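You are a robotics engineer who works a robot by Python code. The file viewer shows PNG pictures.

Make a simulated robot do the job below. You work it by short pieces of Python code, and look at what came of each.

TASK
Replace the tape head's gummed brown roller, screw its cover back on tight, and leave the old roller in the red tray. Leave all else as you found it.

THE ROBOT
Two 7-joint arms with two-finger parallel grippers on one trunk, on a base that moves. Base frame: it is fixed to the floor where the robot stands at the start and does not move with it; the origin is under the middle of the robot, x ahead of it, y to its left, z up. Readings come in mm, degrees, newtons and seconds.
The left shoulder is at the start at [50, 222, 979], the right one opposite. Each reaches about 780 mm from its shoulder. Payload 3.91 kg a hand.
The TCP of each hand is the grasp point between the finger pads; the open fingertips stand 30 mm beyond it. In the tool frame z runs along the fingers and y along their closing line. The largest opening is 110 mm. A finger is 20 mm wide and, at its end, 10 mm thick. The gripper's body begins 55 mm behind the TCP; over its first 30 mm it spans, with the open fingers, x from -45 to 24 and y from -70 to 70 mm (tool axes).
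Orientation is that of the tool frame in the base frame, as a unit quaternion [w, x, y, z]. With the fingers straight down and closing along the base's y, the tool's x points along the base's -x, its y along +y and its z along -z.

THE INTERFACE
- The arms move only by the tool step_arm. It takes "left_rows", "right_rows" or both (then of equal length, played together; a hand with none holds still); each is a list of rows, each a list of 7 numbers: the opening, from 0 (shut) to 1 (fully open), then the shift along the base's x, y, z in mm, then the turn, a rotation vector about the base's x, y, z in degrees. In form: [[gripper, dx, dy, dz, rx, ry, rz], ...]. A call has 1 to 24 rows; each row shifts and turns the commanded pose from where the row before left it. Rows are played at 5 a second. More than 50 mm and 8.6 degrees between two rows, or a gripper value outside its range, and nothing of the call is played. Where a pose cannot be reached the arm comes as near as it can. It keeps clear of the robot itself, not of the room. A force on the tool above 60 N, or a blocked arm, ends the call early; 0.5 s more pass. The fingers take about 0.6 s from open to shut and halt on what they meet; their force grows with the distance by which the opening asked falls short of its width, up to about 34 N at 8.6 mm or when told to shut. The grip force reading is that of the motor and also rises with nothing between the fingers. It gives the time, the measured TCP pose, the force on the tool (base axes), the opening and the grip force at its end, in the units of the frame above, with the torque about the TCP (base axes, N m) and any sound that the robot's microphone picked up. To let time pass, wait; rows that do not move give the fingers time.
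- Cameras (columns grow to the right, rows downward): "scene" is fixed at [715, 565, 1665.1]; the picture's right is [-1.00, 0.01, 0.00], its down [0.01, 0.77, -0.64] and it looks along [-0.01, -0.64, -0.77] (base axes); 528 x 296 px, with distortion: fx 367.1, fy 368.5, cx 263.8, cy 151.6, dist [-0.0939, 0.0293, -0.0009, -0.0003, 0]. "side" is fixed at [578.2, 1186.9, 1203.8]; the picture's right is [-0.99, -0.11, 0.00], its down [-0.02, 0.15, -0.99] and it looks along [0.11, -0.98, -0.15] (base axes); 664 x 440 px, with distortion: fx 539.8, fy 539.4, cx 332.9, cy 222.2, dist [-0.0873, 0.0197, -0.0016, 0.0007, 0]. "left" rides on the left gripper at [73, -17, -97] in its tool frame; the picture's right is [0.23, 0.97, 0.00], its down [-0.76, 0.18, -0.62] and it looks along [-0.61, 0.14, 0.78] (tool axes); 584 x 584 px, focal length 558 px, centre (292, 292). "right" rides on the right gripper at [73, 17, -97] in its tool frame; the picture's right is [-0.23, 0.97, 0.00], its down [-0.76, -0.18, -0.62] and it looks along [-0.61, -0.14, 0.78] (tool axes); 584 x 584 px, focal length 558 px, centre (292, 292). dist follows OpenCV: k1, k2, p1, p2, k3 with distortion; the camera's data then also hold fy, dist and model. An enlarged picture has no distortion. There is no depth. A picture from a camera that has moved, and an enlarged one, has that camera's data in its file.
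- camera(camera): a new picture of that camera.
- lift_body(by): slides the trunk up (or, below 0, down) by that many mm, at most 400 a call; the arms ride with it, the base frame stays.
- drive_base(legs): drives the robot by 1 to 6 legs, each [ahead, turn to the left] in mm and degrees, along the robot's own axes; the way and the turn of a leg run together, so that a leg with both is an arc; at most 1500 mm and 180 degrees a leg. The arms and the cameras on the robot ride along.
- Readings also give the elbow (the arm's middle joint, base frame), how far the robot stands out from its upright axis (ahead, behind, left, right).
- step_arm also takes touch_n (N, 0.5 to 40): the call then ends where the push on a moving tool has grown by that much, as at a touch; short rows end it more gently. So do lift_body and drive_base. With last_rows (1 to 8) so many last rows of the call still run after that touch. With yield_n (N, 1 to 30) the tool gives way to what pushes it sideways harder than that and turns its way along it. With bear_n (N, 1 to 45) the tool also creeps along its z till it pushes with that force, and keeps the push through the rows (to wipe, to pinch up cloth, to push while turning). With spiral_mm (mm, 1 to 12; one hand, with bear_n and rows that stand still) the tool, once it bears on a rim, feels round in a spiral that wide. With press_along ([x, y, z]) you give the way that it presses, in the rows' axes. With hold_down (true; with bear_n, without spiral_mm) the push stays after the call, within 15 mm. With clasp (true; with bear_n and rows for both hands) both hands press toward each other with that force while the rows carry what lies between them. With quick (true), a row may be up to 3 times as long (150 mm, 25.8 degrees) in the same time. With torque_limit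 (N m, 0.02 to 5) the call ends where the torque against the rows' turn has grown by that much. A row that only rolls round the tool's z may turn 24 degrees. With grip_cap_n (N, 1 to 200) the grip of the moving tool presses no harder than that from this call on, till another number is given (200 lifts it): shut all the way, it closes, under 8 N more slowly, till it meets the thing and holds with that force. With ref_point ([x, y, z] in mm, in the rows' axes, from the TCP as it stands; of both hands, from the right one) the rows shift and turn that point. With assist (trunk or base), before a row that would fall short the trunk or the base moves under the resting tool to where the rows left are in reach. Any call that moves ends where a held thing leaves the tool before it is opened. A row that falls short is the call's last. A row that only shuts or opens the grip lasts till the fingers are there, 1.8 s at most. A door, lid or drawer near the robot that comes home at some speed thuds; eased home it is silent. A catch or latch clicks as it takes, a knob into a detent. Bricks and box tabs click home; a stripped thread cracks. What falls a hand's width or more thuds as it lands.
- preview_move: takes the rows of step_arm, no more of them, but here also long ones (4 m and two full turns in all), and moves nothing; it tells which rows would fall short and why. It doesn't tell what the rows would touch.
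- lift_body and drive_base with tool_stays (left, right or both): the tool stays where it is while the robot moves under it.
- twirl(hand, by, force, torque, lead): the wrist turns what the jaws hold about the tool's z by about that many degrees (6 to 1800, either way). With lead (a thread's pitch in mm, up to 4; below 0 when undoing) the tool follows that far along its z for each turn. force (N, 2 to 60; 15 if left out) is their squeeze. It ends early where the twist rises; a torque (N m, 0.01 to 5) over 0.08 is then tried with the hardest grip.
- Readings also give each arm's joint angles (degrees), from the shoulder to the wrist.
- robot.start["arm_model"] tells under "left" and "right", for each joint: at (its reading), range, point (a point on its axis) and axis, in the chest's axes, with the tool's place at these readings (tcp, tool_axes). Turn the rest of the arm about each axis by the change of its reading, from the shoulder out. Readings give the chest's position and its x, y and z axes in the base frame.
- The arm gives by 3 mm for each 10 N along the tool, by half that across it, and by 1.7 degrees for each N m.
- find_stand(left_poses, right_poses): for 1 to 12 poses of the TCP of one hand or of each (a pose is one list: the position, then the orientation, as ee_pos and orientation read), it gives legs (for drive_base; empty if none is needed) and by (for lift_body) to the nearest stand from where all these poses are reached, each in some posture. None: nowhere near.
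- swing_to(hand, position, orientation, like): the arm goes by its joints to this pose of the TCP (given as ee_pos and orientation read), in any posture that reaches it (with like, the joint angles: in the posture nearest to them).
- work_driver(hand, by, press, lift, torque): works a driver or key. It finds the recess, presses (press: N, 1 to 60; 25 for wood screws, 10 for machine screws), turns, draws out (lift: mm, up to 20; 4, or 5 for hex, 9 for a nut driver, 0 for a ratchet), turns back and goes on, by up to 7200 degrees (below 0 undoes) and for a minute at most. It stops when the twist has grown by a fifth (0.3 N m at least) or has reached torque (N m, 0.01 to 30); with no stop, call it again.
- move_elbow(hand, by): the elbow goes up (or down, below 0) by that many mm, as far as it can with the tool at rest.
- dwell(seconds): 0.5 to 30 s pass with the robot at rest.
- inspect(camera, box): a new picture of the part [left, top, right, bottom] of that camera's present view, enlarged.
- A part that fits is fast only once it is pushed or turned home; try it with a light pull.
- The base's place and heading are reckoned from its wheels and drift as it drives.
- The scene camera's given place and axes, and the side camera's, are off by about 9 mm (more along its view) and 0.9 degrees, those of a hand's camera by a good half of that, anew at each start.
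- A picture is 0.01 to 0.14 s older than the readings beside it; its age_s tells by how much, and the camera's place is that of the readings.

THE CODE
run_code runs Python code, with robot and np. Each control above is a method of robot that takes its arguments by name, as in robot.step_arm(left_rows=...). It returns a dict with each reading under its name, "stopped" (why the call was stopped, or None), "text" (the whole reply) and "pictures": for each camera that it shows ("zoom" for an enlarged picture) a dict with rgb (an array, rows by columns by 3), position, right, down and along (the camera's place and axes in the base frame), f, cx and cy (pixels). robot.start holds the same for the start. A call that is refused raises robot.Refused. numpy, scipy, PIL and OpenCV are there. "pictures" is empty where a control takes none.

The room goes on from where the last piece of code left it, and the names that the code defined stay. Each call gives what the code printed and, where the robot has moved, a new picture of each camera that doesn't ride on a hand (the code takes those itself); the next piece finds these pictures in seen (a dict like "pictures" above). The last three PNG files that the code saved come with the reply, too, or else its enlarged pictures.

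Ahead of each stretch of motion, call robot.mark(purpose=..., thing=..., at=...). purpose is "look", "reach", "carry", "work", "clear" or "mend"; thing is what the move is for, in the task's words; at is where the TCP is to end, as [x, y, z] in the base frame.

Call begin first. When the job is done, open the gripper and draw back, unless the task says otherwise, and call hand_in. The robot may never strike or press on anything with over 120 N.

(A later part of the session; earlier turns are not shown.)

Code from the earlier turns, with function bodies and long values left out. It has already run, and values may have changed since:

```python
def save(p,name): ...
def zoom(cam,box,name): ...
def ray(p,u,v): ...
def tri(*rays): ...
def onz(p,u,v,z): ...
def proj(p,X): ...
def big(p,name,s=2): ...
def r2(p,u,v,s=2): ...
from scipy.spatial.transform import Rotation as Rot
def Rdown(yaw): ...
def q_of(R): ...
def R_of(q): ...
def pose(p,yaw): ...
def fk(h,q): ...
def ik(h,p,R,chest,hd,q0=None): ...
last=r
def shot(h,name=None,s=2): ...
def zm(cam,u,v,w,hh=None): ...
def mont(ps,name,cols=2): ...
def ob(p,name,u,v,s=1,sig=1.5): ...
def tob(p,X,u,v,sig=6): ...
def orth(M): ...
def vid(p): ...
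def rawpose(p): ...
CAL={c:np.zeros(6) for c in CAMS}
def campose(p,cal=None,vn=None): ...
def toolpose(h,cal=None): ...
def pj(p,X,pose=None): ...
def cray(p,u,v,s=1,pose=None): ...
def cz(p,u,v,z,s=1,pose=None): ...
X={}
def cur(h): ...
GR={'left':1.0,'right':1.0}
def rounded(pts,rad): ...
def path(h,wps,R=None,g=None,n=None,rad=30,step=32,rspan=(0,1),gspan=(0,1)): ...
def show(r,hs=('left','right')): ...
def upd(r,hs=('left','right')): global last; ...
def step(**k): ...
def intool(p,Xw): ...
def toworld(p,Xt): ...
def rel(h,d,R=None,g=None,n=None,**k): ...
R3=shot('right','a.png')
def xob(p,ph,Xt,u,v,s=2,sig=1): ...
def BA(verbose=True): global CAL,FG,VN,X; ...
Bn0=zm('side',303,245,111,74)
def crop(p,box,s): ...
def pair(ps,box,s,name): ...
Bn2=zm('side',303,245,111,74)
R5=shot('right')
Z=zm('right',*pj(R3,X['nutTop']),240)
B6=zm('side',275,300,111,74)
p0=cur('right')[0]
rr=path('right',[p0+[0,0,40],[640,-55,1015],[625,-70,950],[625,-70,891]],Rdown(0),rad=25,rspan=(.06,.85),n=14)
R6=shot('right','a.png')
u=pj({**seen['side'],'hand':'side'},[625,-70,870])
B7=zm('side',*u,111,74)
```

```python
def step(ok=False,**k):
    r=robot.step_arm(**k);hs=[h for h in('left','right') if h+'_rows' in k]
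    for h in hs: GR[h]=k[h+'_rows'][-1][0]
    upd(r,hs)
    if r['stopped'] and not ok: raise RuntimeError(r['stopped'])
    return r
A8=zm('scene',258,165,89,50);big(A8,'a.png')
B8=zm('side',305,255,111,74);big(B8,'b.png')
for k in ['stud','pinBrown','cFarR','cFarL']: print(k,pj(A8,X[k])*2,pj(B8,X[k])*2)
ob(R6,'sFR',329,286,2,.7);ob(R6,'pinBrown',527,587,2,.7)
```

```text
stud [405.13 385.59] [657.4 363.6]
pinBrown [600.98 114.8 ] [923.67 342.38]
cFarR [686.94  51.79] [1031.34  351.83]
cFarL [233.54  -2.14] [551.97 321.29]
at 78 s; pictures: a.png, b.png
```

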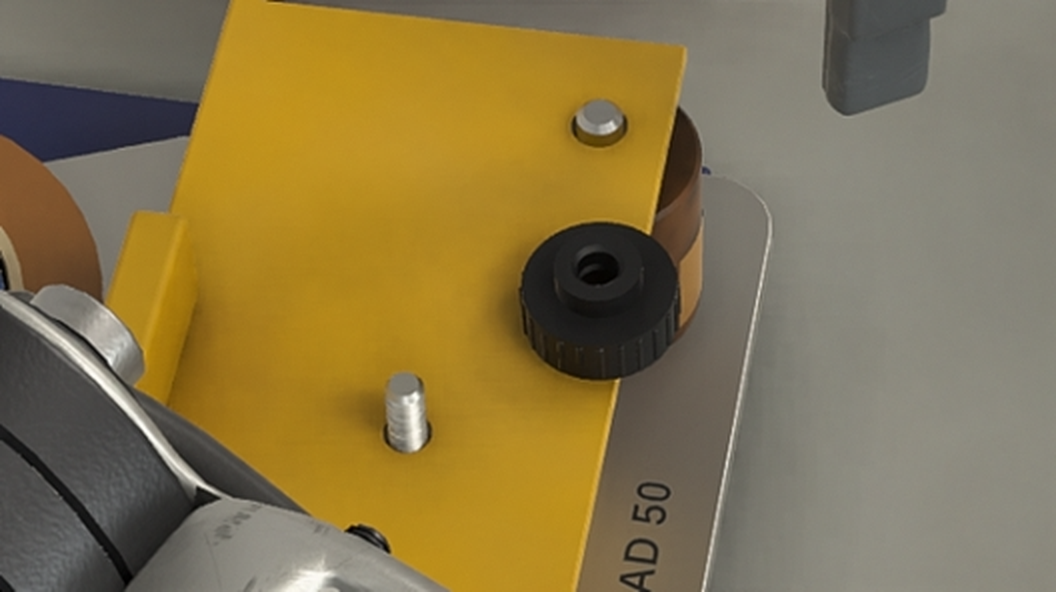

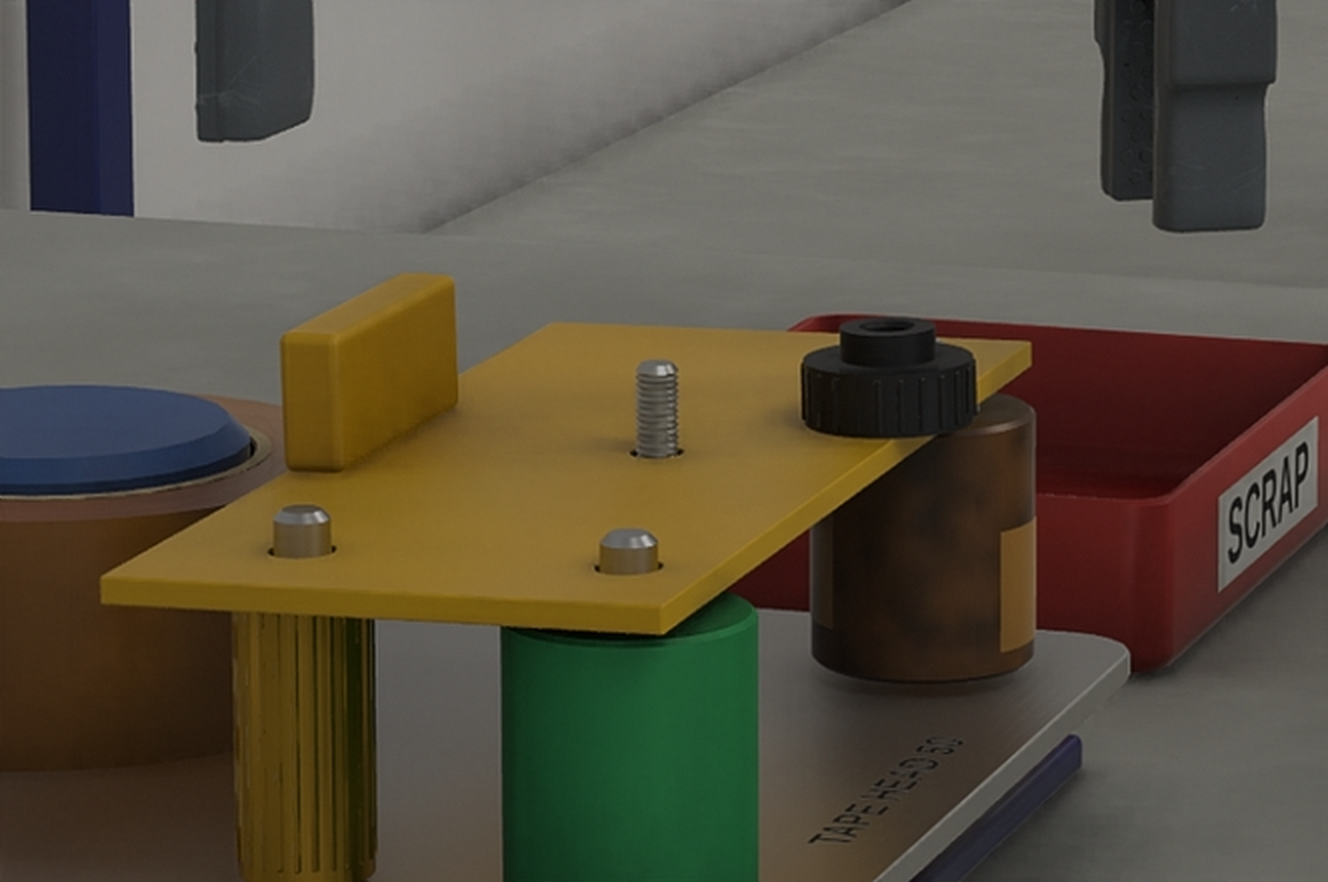

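```python
ob(A8,'stud',405,384,2,.7);ob(B8,'stud',657,364,2,.7);ob(A8,'pinBrown',600,113,2,.7)
BA()
N,e=tri(cray(A8,598,264,2),cray(B8,887,326,2));print(N,e,cz(A8,598,264,X['nutTop'][2],2),cz(B8,887,326,X['nutTop'][2],2))
print('tcp',toworld(R6,[0,0,0]),cur('right')[0])
RRh=Rot.from_euler('x',90,degrees=True)*Rdown(0);RLh=Rot.from_euler('x',-90,degrees=True)*Rdown(90)
def longrows(h,targets,g):
    p,R=cur(h);rows=[]
    for q,Q in targets:
        rows.append([g]+[float(a) for a in np.array(q)-p]+[float(a) for a in np.degrees((Q*R.inv()).as_rotvec())]);p,R=np.array(q,float),Q
    return rows
H=np.array([740,60,1090.])
print(robot.preview_move(right_rows=longrows('right',[(H-[0,31.5,0],RRh),(H-[0,31.5,0],RRh)],.28),left_rows=longrows('left',[(H+[0,70,0],RLh),(H+[0,16,0],RLh)],.45))['text'])
ch=np.array(last['chest position']);print(ch)
print(ik('right',H-[0,31.5,0],RRh,ch,0,last['right_joint angles']),ik('left',H+[0,16,0],RLh,ch,0,last['left_joint angles']))
```

```text
cost 22.763527604603663 120 FG [-0.19  0.86  0.05] [0.09 0.14 0.68]
scene [-1.52 -7.77 -0.54 -0.57 -0.81  0.09] [2.4  2.64 2.39 0.17 0.16 0.12]
side [ 6.64 -1.25 -2.09 -0.16 -0.09 -0.29] [2.86 2.29 3.73 0.1  0.14 0.14]
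left [-1.55 -2.48  7.41  0.18 -0.05 -0.07] [0.49 0.56 0.71 0.14 0.16 0.1 ]
right [ 2.24  2.2  -8.73  0.47  0.28  0.74] [0.43 0.59 0.71 0.15 0.14 0.1 ]
left [-0.21 -0.01  0.01  0.01 -0.01 -0.03]
right [ 0.1  -0.26 -0.05  0.11  0.    0.01]
right [-0.05  0.01  0.06 -0.01 -0.    0.  ]
right [-0.1   0.29  0.04 -0.02 -0.01  0.01]
right [ 0.13 -0.09 -0.03  0.    0.    0.01]
right [-0.21 -0.01 -0.05 -0.04  0.02  0.01]
cFarL [802.7  -67.89 945.86] [0.51 0.56 0.81]
cFarR [702.96 -50.65 945.91] [0.41 0.51 0.8 ]
cNearL [841.11 147.82 945.89] [0.51 0.49 0.81]
cNearR [741.27 165.29 945.87] [0.4  0.44 0.8 ]
nutTop [761.36  50.11 963.75] [0.34 0.36 0.83]
pinBrass [810.6  127.6  951.91] [0.43 0.42 0.8 ]
pinBrown [721.78 -28.32 951.9 ] [0.37 0.45 0.79]
pinGreen [751.56 138.35 951.92] [0.37 0.4  0.79]
sFL [ 882.76 -110.61  860.53] [0.74 0.78 0.93]
sFR [709.71 -80.08 860.51] [0.53 0.65 0.94]
sNL [931.44 160.06 860.5 ] [0.8  0.7  0.94]
sNR [757.92 190.79 860.5 ] [0.49 0.58 0.92]
spareTop [ 541.78 -474.54  902.24] [1.41 3.59 1.57]
stud [761.36  50.1  962.79] [0.33 0.35 0.81]
tabFar [810.95  11.92 971.57] [0.94 2.24 1.4 ]
tabNear [821.38  69.58 971.74] [0.92 2.03 1.35]
trayFarL [ 787.45 -358.36  888.78] [2.02 6.08 3.61]
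trayFarR [ 656.83 -333.46  889.77] [1.37 2.38 2.64]
trayNearR [ 688.14 -164.61  890.37] [1.24 1.58 2.12]
res 51 right pinBrown [1.17 2.35]
[722.38  22.16 965.25] [0.014690955880373951, 0.014690955880451037] [722.41  21.02 963.75] [723.31  14.86 963.75]
tcp [ 671.39  -28.1  1008.85] [ 670.8  -27.9 1008.8]
every row is in reach
[ 324.1    0.6 1128.5]
(array([  40.55,   22.84,  -32.17,  108.99,  -75.12,   53.82, -132.01]), np.float64(0.0006460778443164064), array([ 567.99, -327.36,  927.96])) (array([ 48.05,  51.29, -43.56, 109.58, -37.49,  48.12, -65.47]), np.float64(0.00010631960532464024), array([ 530.13,  446.46, 1007.69]))
at 78 s; pictures: scene, side
```

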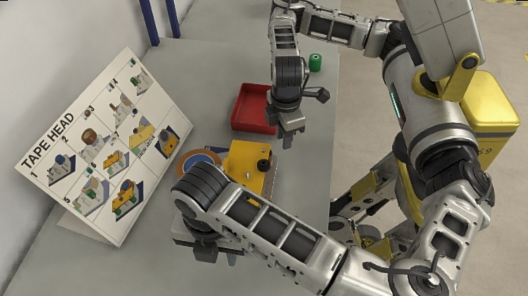

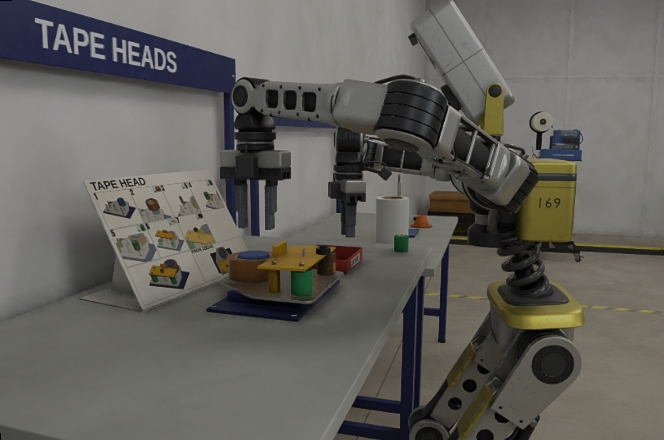

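```python
robot.mark(purpose='mend',thing="cover's thumb nut",at=[722.4,21.3,978])
step(right_rows=path('right',[[722.0,21.4,1010],[722.0,21.4,998]],Rdown(0),g=50/110,n=6,rad=12,gspan=(0,.6)))
R7=shot('right');Z=zm('right',*pj(R7,[722.4,21.3,963.8]),240);big(Z,'a.png');ZR7=Z
print(2*pj(Z,[722.4,21.3,963.8]),toworld(R7,[0,0,0]))
B9=zm('side',305,245,111,74);big(B9,'b.png')
def fing(p,ph,s=2):
    w=last[ph['hand']+'_gripper_width']/2+.86
    for sy in(-1,1):
        for sx in(-1,1): print(sx,sy,s*pj(p,toworld(ph,[sx*9.8,sy*w,30])))
fing(B9,R7);big(R7,'c.png');print([2*pj(R7,X[k]) for k in('stud','pinBrown')])
```

```text
t 79.3 stopped: None
right [723.4, 22.5, 997.6] yaw,ty,tx [ 0.   -0.23  0.11] F [-1.4, 0.2, -0.4] M [-0.01, -0.01, -0.02] w 49.9 gf 0.1 q [94.8, 11.2, -84.4, 93.9, -85.0, 96.0, -96.7]
  > right joints allow a turn about the tool's z of: [270.0, -70.0]
[584.23 588.43] [722.78  22.   999.32]
-1 -1 [851.46 396.26]
1 -1 [953.26 399.32]
-1 1 [813.68 449.53]
1 1 [919.82 452.82]
[array([788.22, 572.36]), array([246.05, 432.45])]
at 79 s; pictures: scene, side, a.png, b.png, c.png
```

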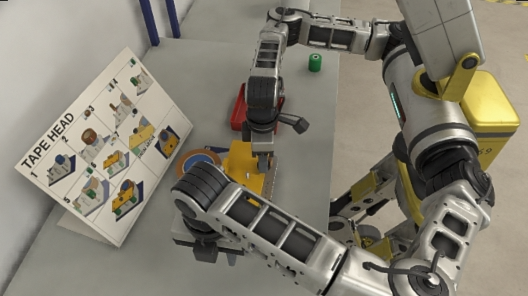

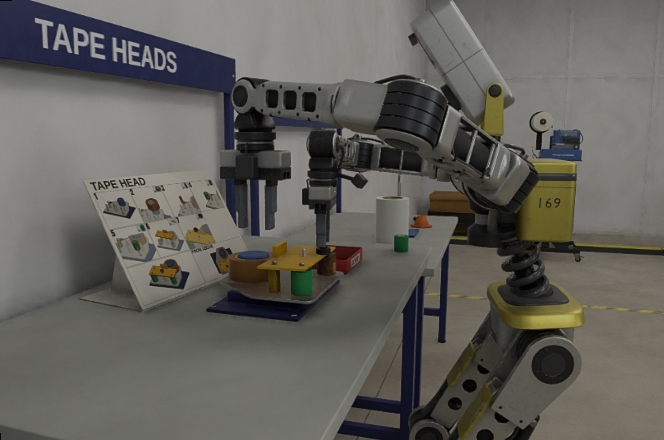

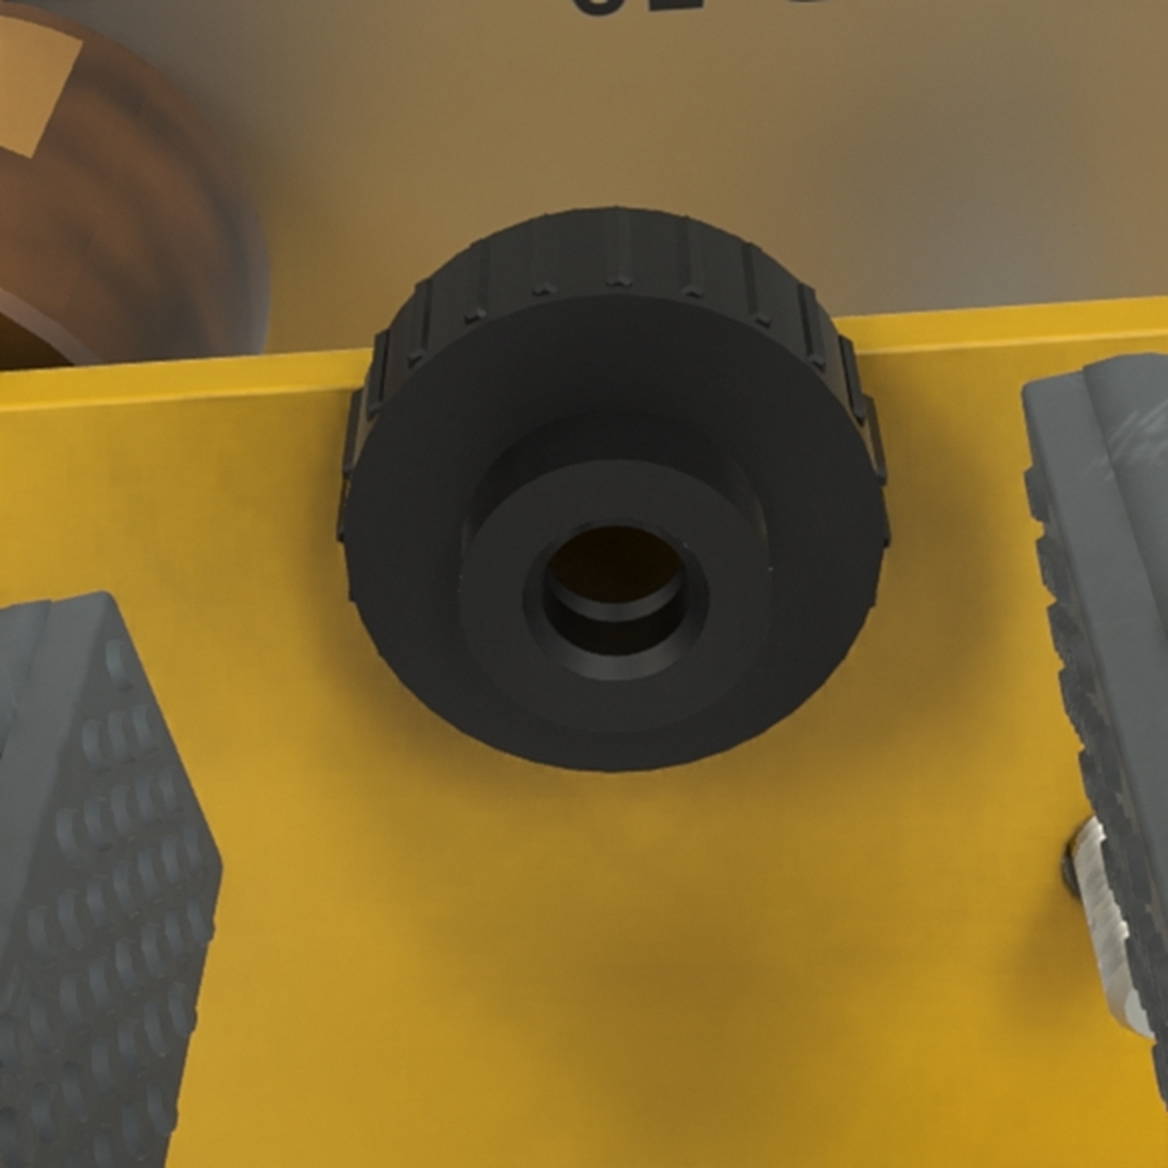

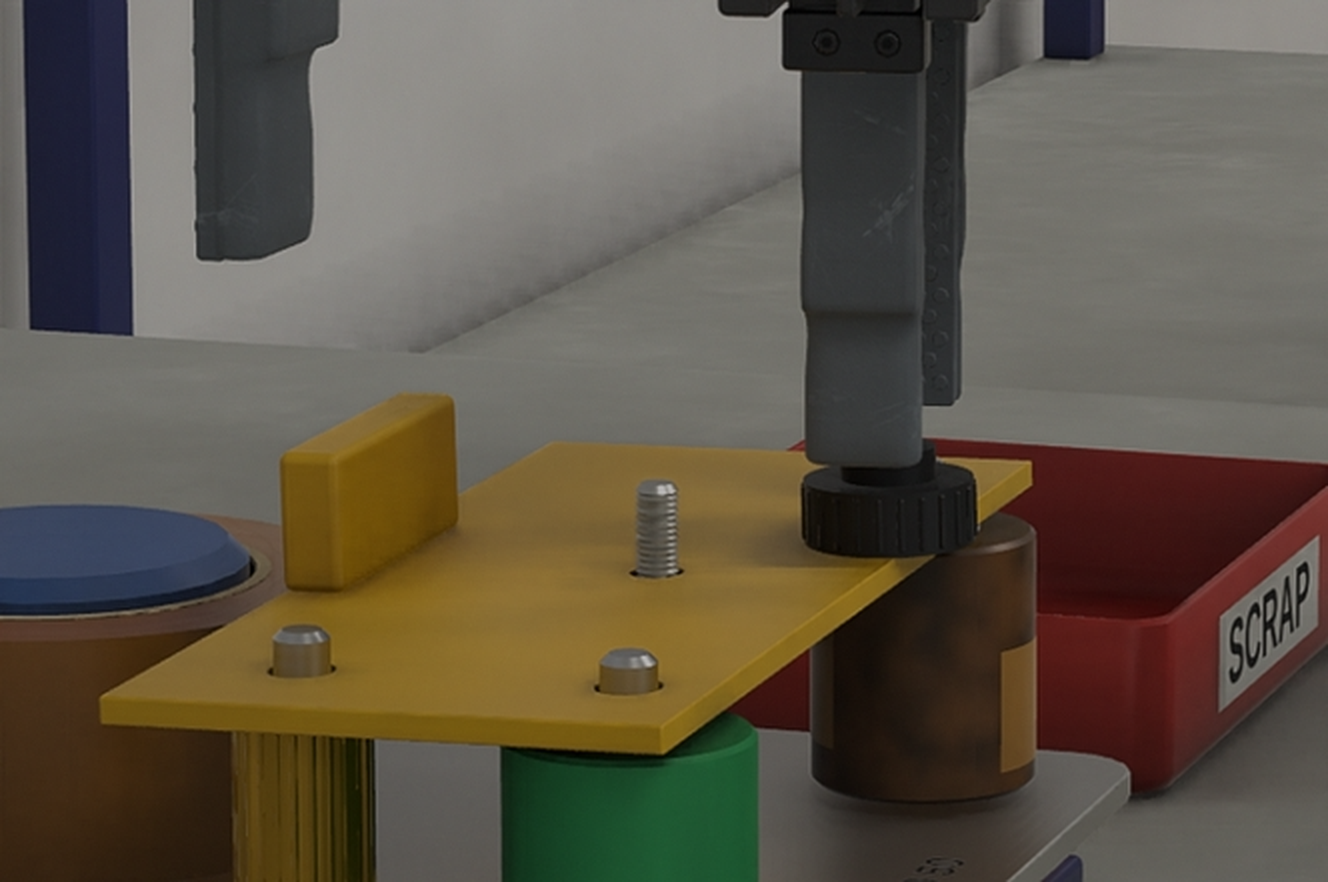

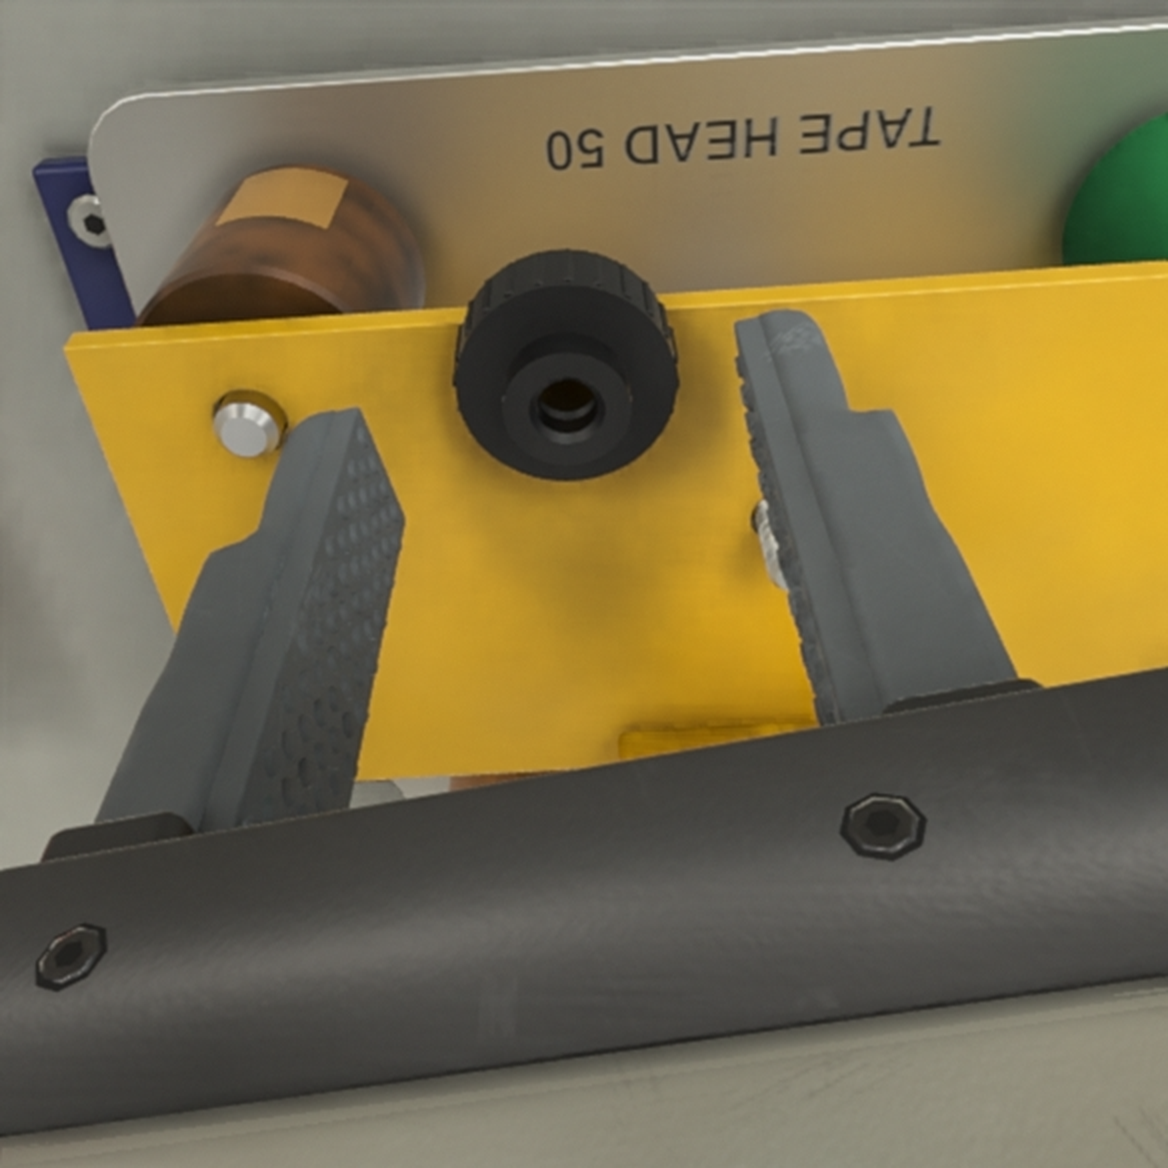

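```python
ob(R7,'pinBrown',243,437,2,.7);ob(R7,'sFR',94,223,2,.7);xob(B9,R7,(10,-24.95,30),957,406)
BA(False)
N=cz(ZR7,616,601,X['nutTop'][2],2);T=toworld(R7,[0,0,30]);print(N,T,intool(R7,N))
d=np.array([N[0]-T[0],N[1]-T[1],947.4-T[2]]);print(d)
rr=rel('right',d,g=42/110,n=3)
step(right_rows=rr+[[0,0,0,0,0,0,0]])
R8=shot('right');Z=zm('right',*pj(R3,X['nutTop']),240);big(Z,'a.png');ZR8=Z;print(2*pj(Z,[0,0,13.5],toolpose('right')))
B9=zm('side',305,245,111,74);big(B9,'b.png')
```

```text
cost 25.734636564960432 126 FG [-0.18  0.84  0.04] [0.09 0.14 0.68]
res 51 right pinBrown [1.09 2.43]
[723.01  23.22 964.  ] [722.62  22.25 968.71] [-0.37  0.96 34.71]
[  0.39   0.97 -21.31]
t 81.0 stopped: None
right [722.3, 21.2, 978.6] yaw,ty,tx [ 0.11 -0.23  0.  ] F [0.4, 0.6, 1.2] M [0.0, 0.0, 0.0] w 30.2 gf 34.2 q [92.9, 11.5, -86.0, 94.6, -86.9, 94.3, -96.6]
  > right joints allow a turn about the tool's z of: [270.0, -70.0]
[572.54 616.25]
at 81 s; pictures: scene, side, a.png, b.png
```

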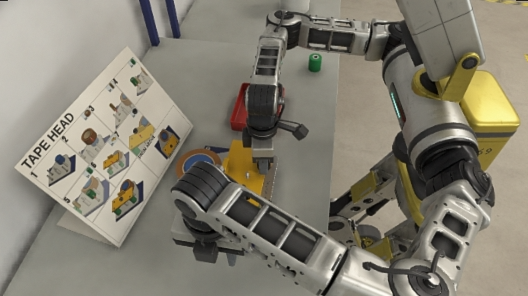

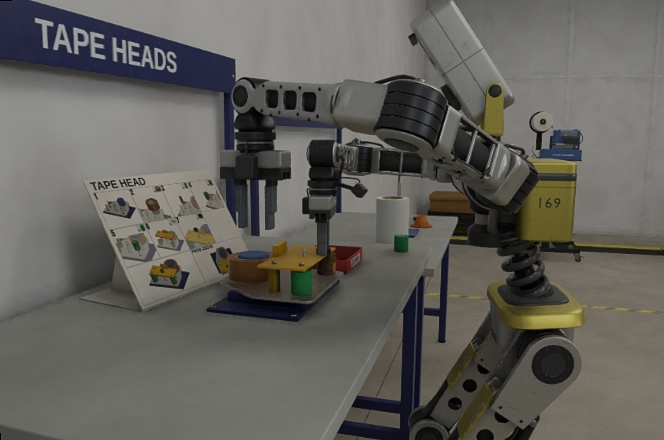

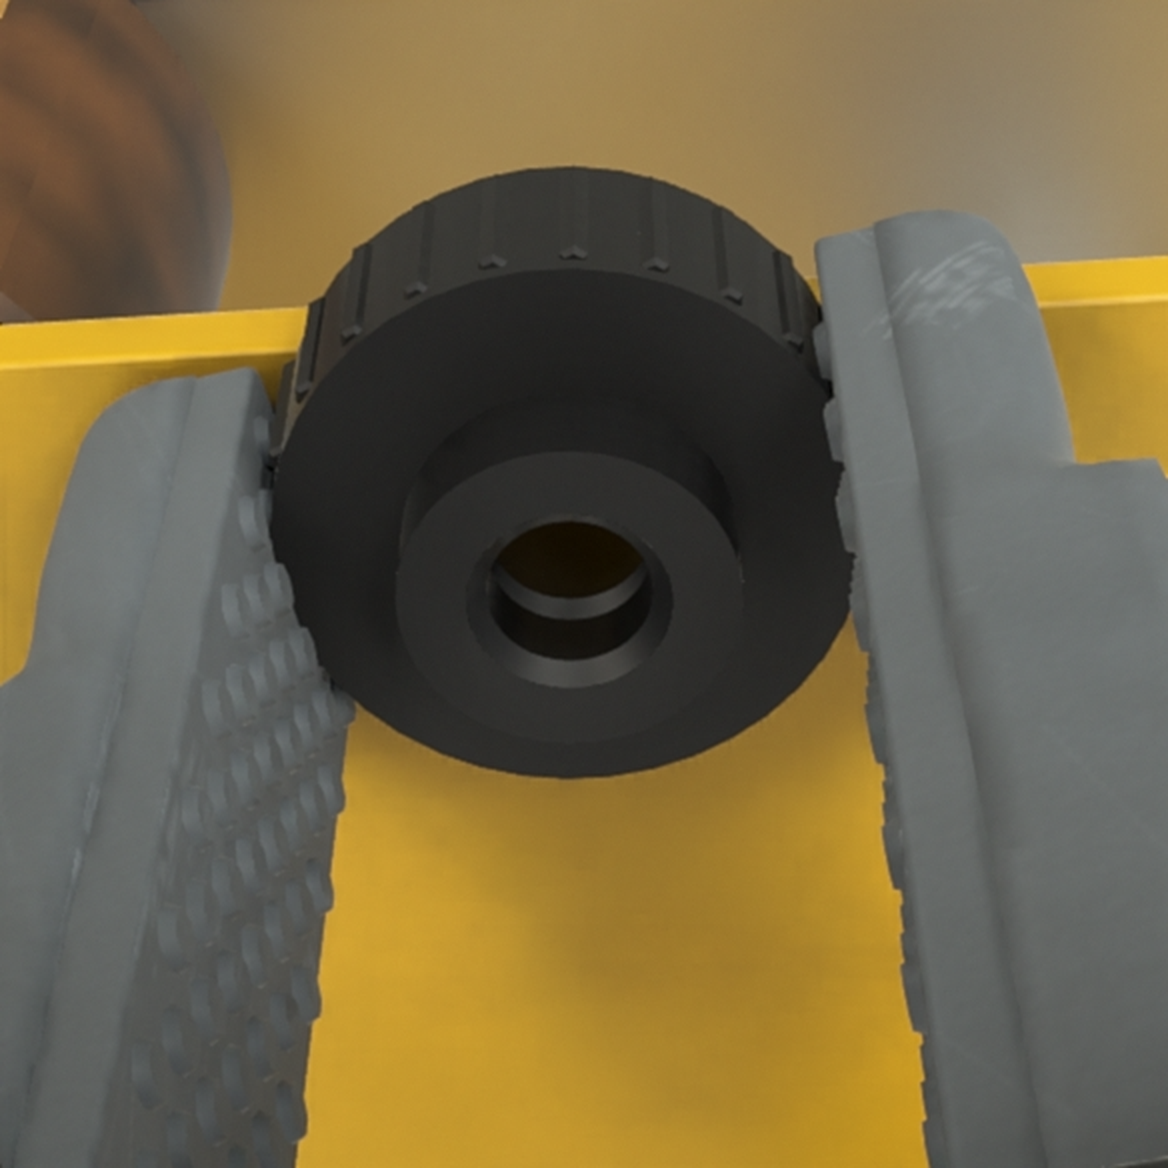

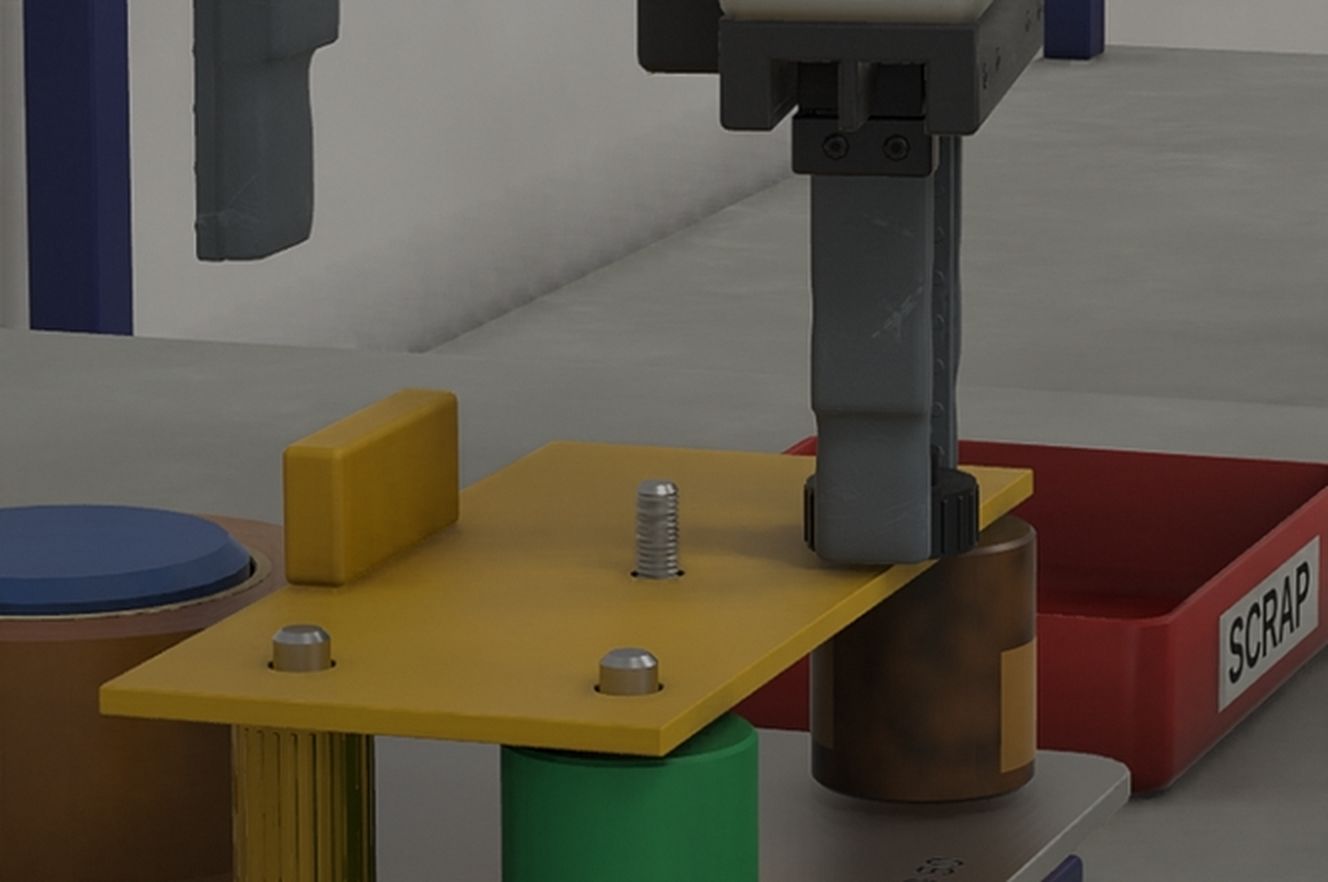

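```python
H=np.array([745,70,1200.])
robot.mark(purpose='mend',thing="cover's thumb nut",at=list(H-[0,33,0]))
p0=cur('right')[0]
rr=path('right',[p0+[0,0,80],H-[0,33,0]],RRh,rad=40,rspan=(.15,1),n=18)
lr=path('left',[H+[0,60,0]],RLh,g=52/110,n=18)
print(robot.preview_move(right_rows=rr,left_rows=lr)['text'])
r=step(right_rows=rr,left_rows=lr);print(r['left_elbow'],r['right_elbow'])
R9=shot('right','a.png');L9=shot('left','b.png')
Nf=toworld(R9,[0,0,32.8]);print(Nf,intool(L9,Nf),2*pj(L9,Nf))
```

```text
every row is in reach
t 85.1 stopped: None
left [743.2, 129.9, 1197.2] yaw,ty,tx [ 90.29   0.06 -89.6 ] F [0.4, -0.5, -0.4] M [0.0, 0.0, -0.02] w 51.1 gf 0.1 q [98.6, 65.5, -87.4, 104.4, -1.8, 51.4, -77.6]
right [744.7, 37.7, 1197.4] yaw,ty,tx [ 0.08  0.08 90.32] F [-0.2, 0.3, 0.9] M [0.0, 0.01, 0.02] w 30.2 gf 34.2 q [64.6, 28.6, -43.3, 106.4, -65.7, 44.2, -120.9]
  > left joints allow a turn about the tool's z of: [140.0, -280.0]
  > right joints allow a turn about the tool's z of: [360.0, -50.0]
[512.4, 486.2, 1152.3] [624.2, -353.3, 1029.2]
[ 744.75   69.53 1197.64] [ 0.06 -0.99 60.55] [589.59 328.78]
at 85 s; pictures: scene, side, a.png, b.png
```

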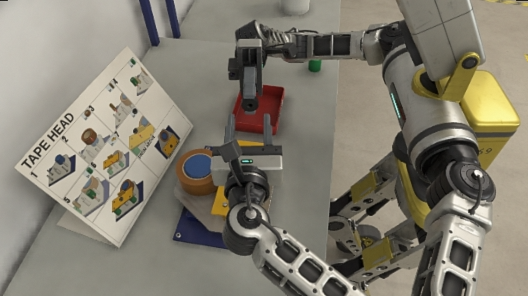

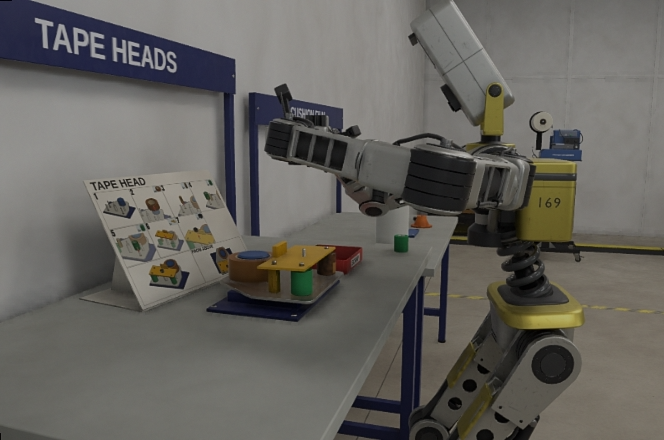

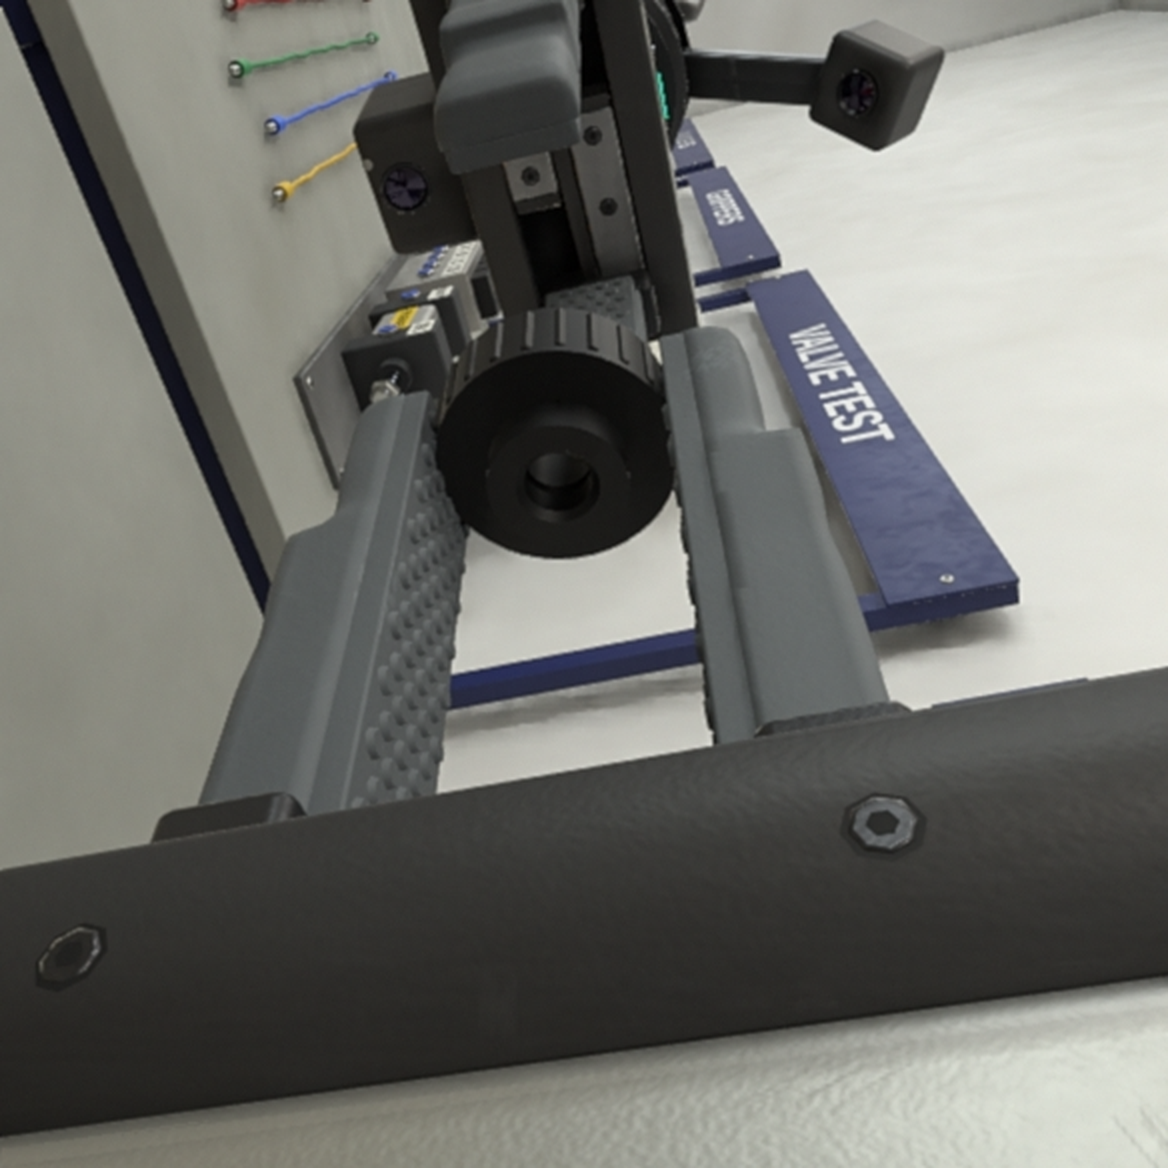

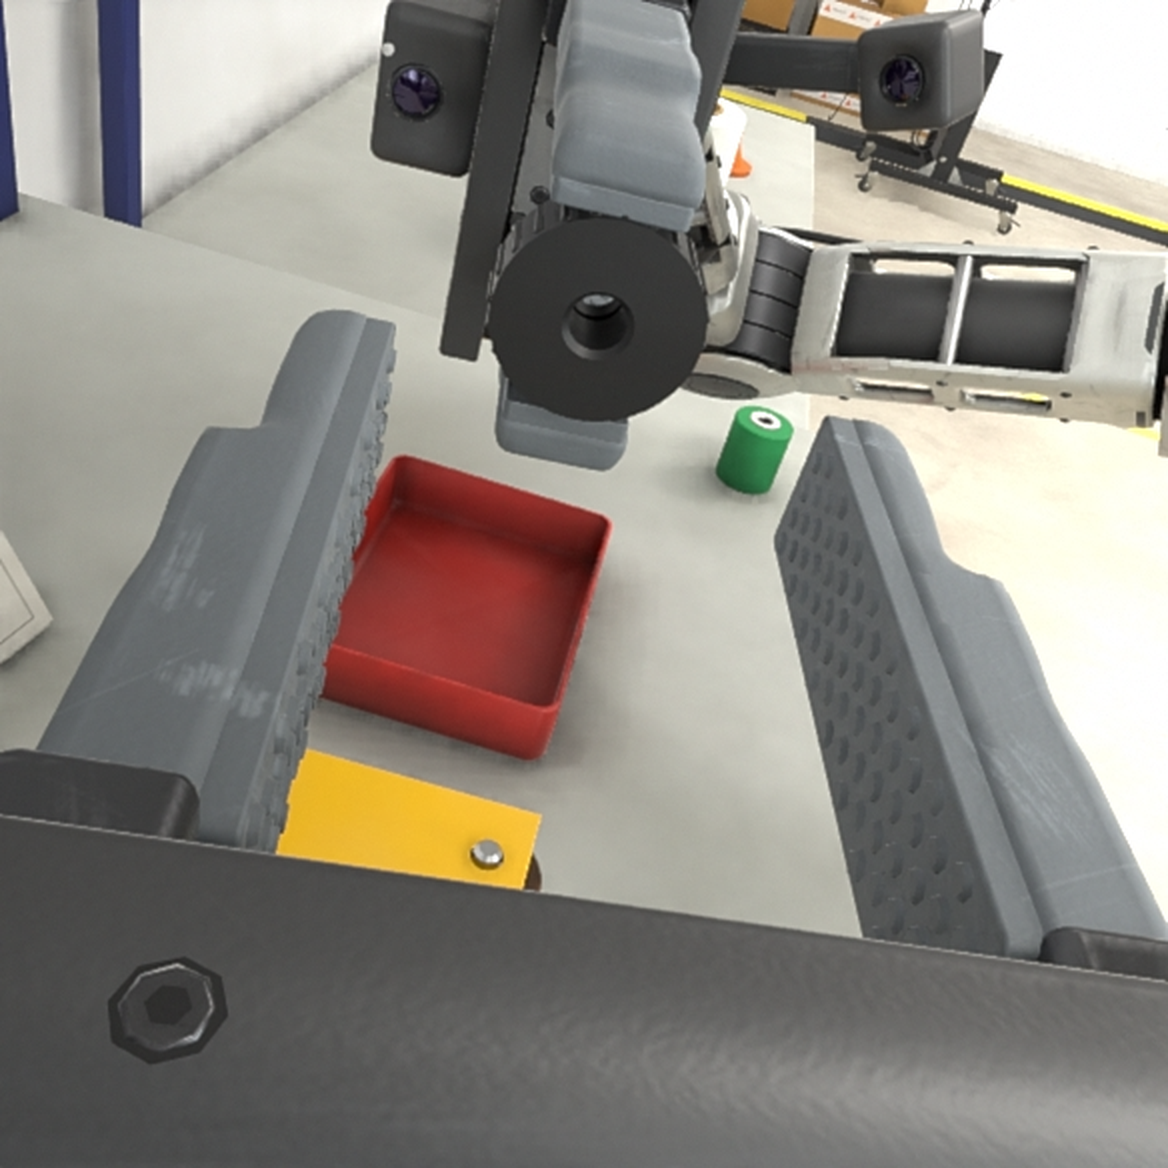

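```python
ob(L9,'spareTop',766,420,2,.7);ob(L9,'pinBrown',488,850,2,.7)
for k,uv in {'trayFarR':(609,518),'trayFarL':(398,458),'trayNearR':(554,708)}.items(): ob(L9,k,*uv,2,2)
BA(False);print(X['spareTop'],CAL['left'])
Nt=cz(L9,599,324,60.5,2,toolpose('left'));print(Nt)
d=cur('left')[1].apply(Nt-[0,0,15.5]);print(d)
robot.mark(purpose='mend',thing="cover's thumb nut",at=list(cur('left')[0]+d))
step(left_rows=rel('left',d,g=44/110,n=5))
L10=shot('left','b.png');R10=shot('right','a.png');print(2*pj(L10,[0,0,15.5],toolpose('left')),last['right_force'])
```

```text
cost 26.854397682696522 136 FG [-0.18  0.82  0.51] [0.09 0.14 0.55]
res 51 right pinBrown [1.09 2.41]
[ 542.27 -475.06  902.25] [-1.57 -2.67  7.91  0.23 -0.04 -0.06]
[ 1.3   0.19 60.5 ]
[ -0.23 -45.01   0.99]
t 86.5 stopped: None
left [743.1, 84.7, 1199.6] yaw,ty,tx [ 90.34   0.12 -89.54] F [0.2, 0.0, 0.2] M [-0.03, 0.0, -0.02] w 45.1 gf 0.1 q [98.2, 60.1, -86.6, 106.9, -2.9, 43.6, -76.4]
  > left joints allow a turn about the tool's z of: [140.0, -280.0]
[599.03 508.41] [0.2, 0.6, 0.5]
at 87 s; pictures: scene, side, b.png, a.png
```

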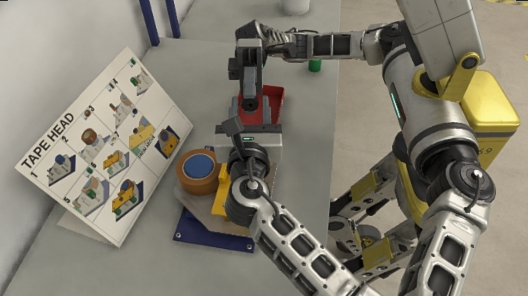

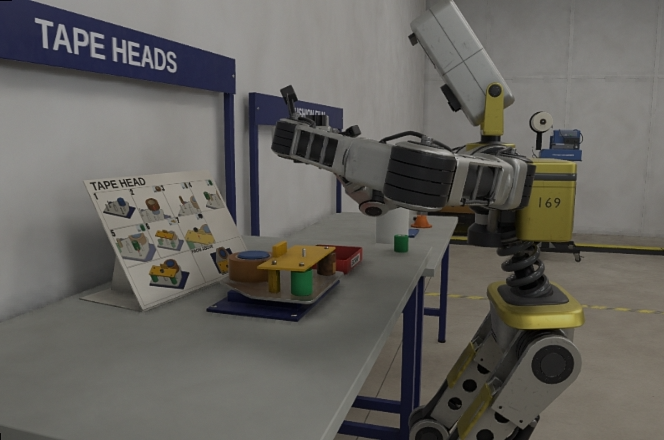

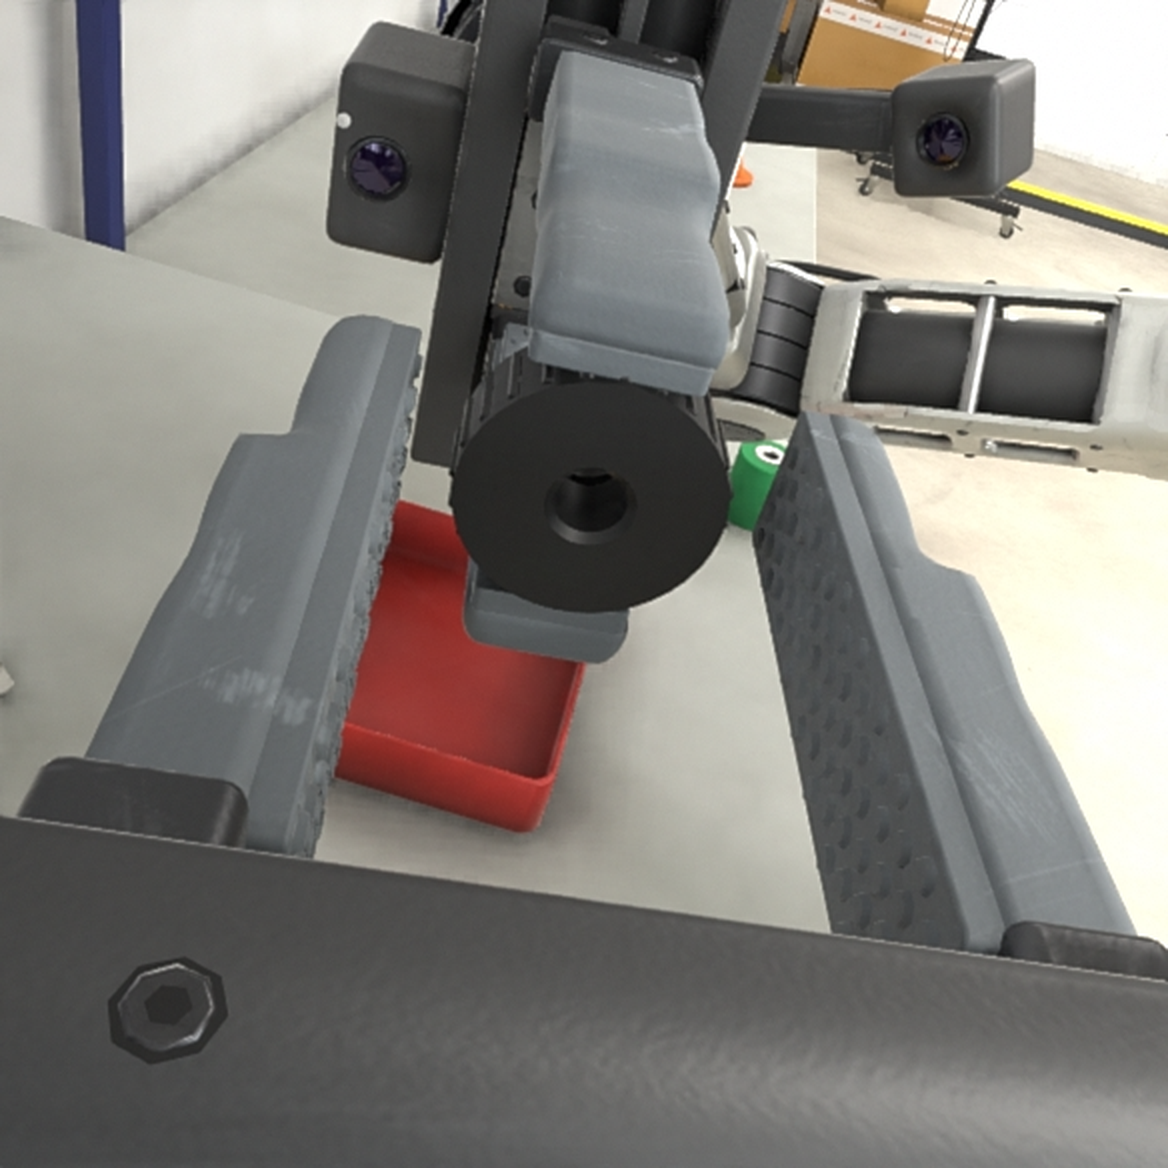

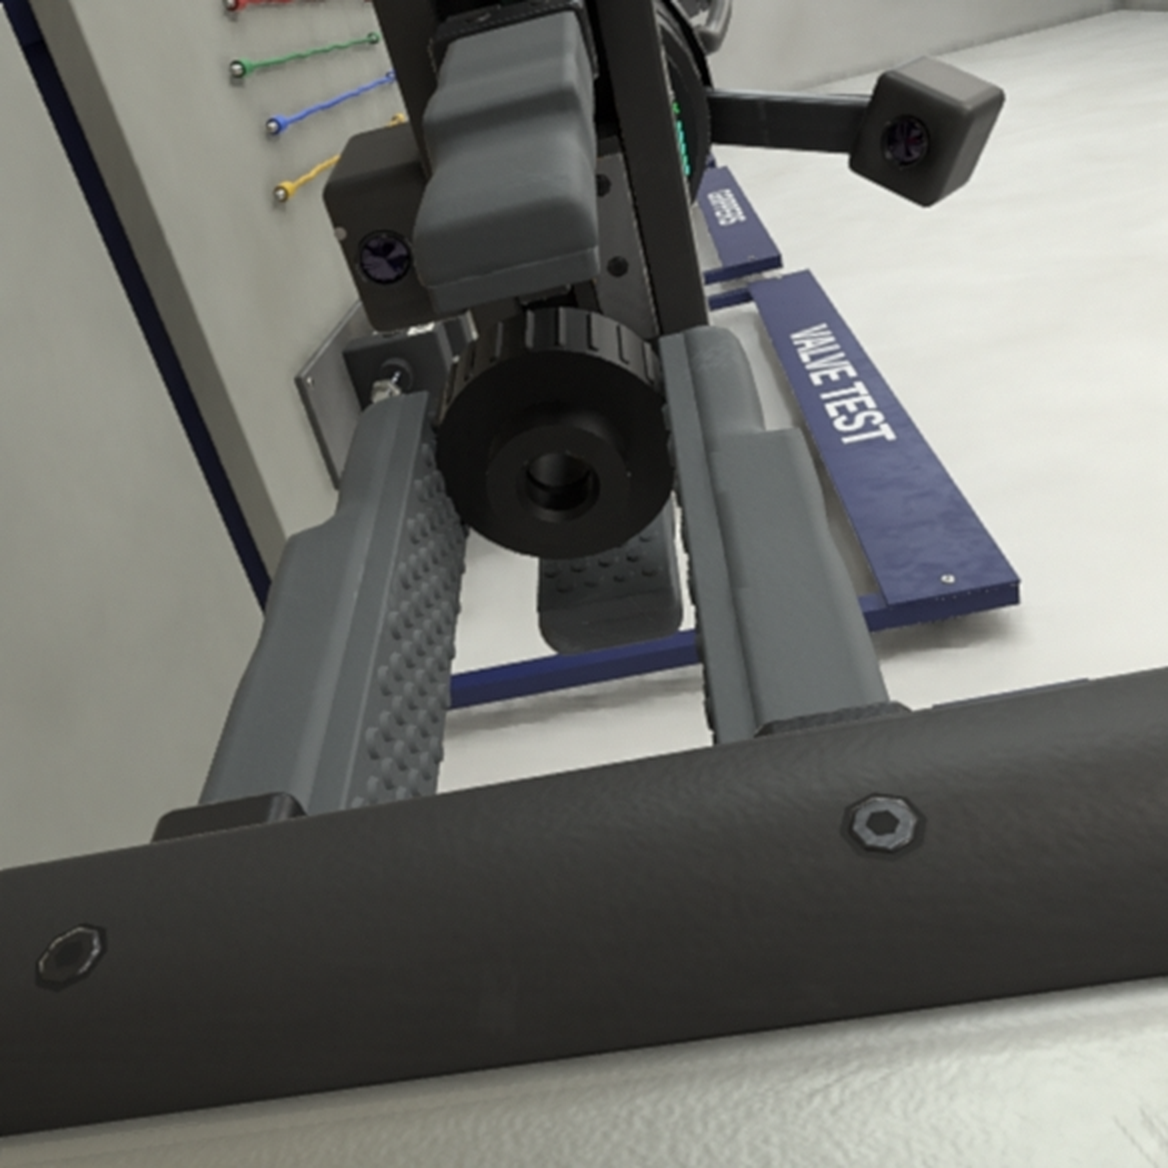

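```python
step(left_rows=[[36/110,0.9,0,0,0,0,0],[0,0,0,0,0,0,0]])
assert 28<last['left_gripper_width']<33
step(right_rows=[[50/110,0,0,0,0,0,0]])
L11=shot('left','b.png');print(last['left_gripper_width'],last['left_force'])
```

```text
t 87.5 stopped: None
left [745.8, 85.0, 1199.0] yaw,ty,tx [ 90.29   0.17 -89.6 ] F [0.2, -0.6, -0.5] M [-0.01, -0.02, 0.0] w 30.0 gf 34.1 q [98.2, 60.0, -86.6, 106.7, -3.0, 43.7, -76.4]
  > left joints allow a turn about the tool's z of: [140.0, -280.0]
t 88.1 stopped: None
right [744.7, 37.8, 1197.8] yaw,ty,tx [ 0.08  0.08 90.24] F [0.0, 1.1, -0.2] M [0.0, -0.01, -0.03] w 50.1 gf 0.1 q [64.8, 28.6, -43.3, 106.3, -65.7, 44.2, -120.8]
  > left_mean force: [-0.2, 0.08, -0.05]
  > right_mean force: [0.71, -0.05, -0.06]
  > right joints allow a turn about the tool's z of: [360.0, -50.0]
30.0 [-0.1, 0.0, 0.1]
at 88 s; pictures: scene, side, b.png
```

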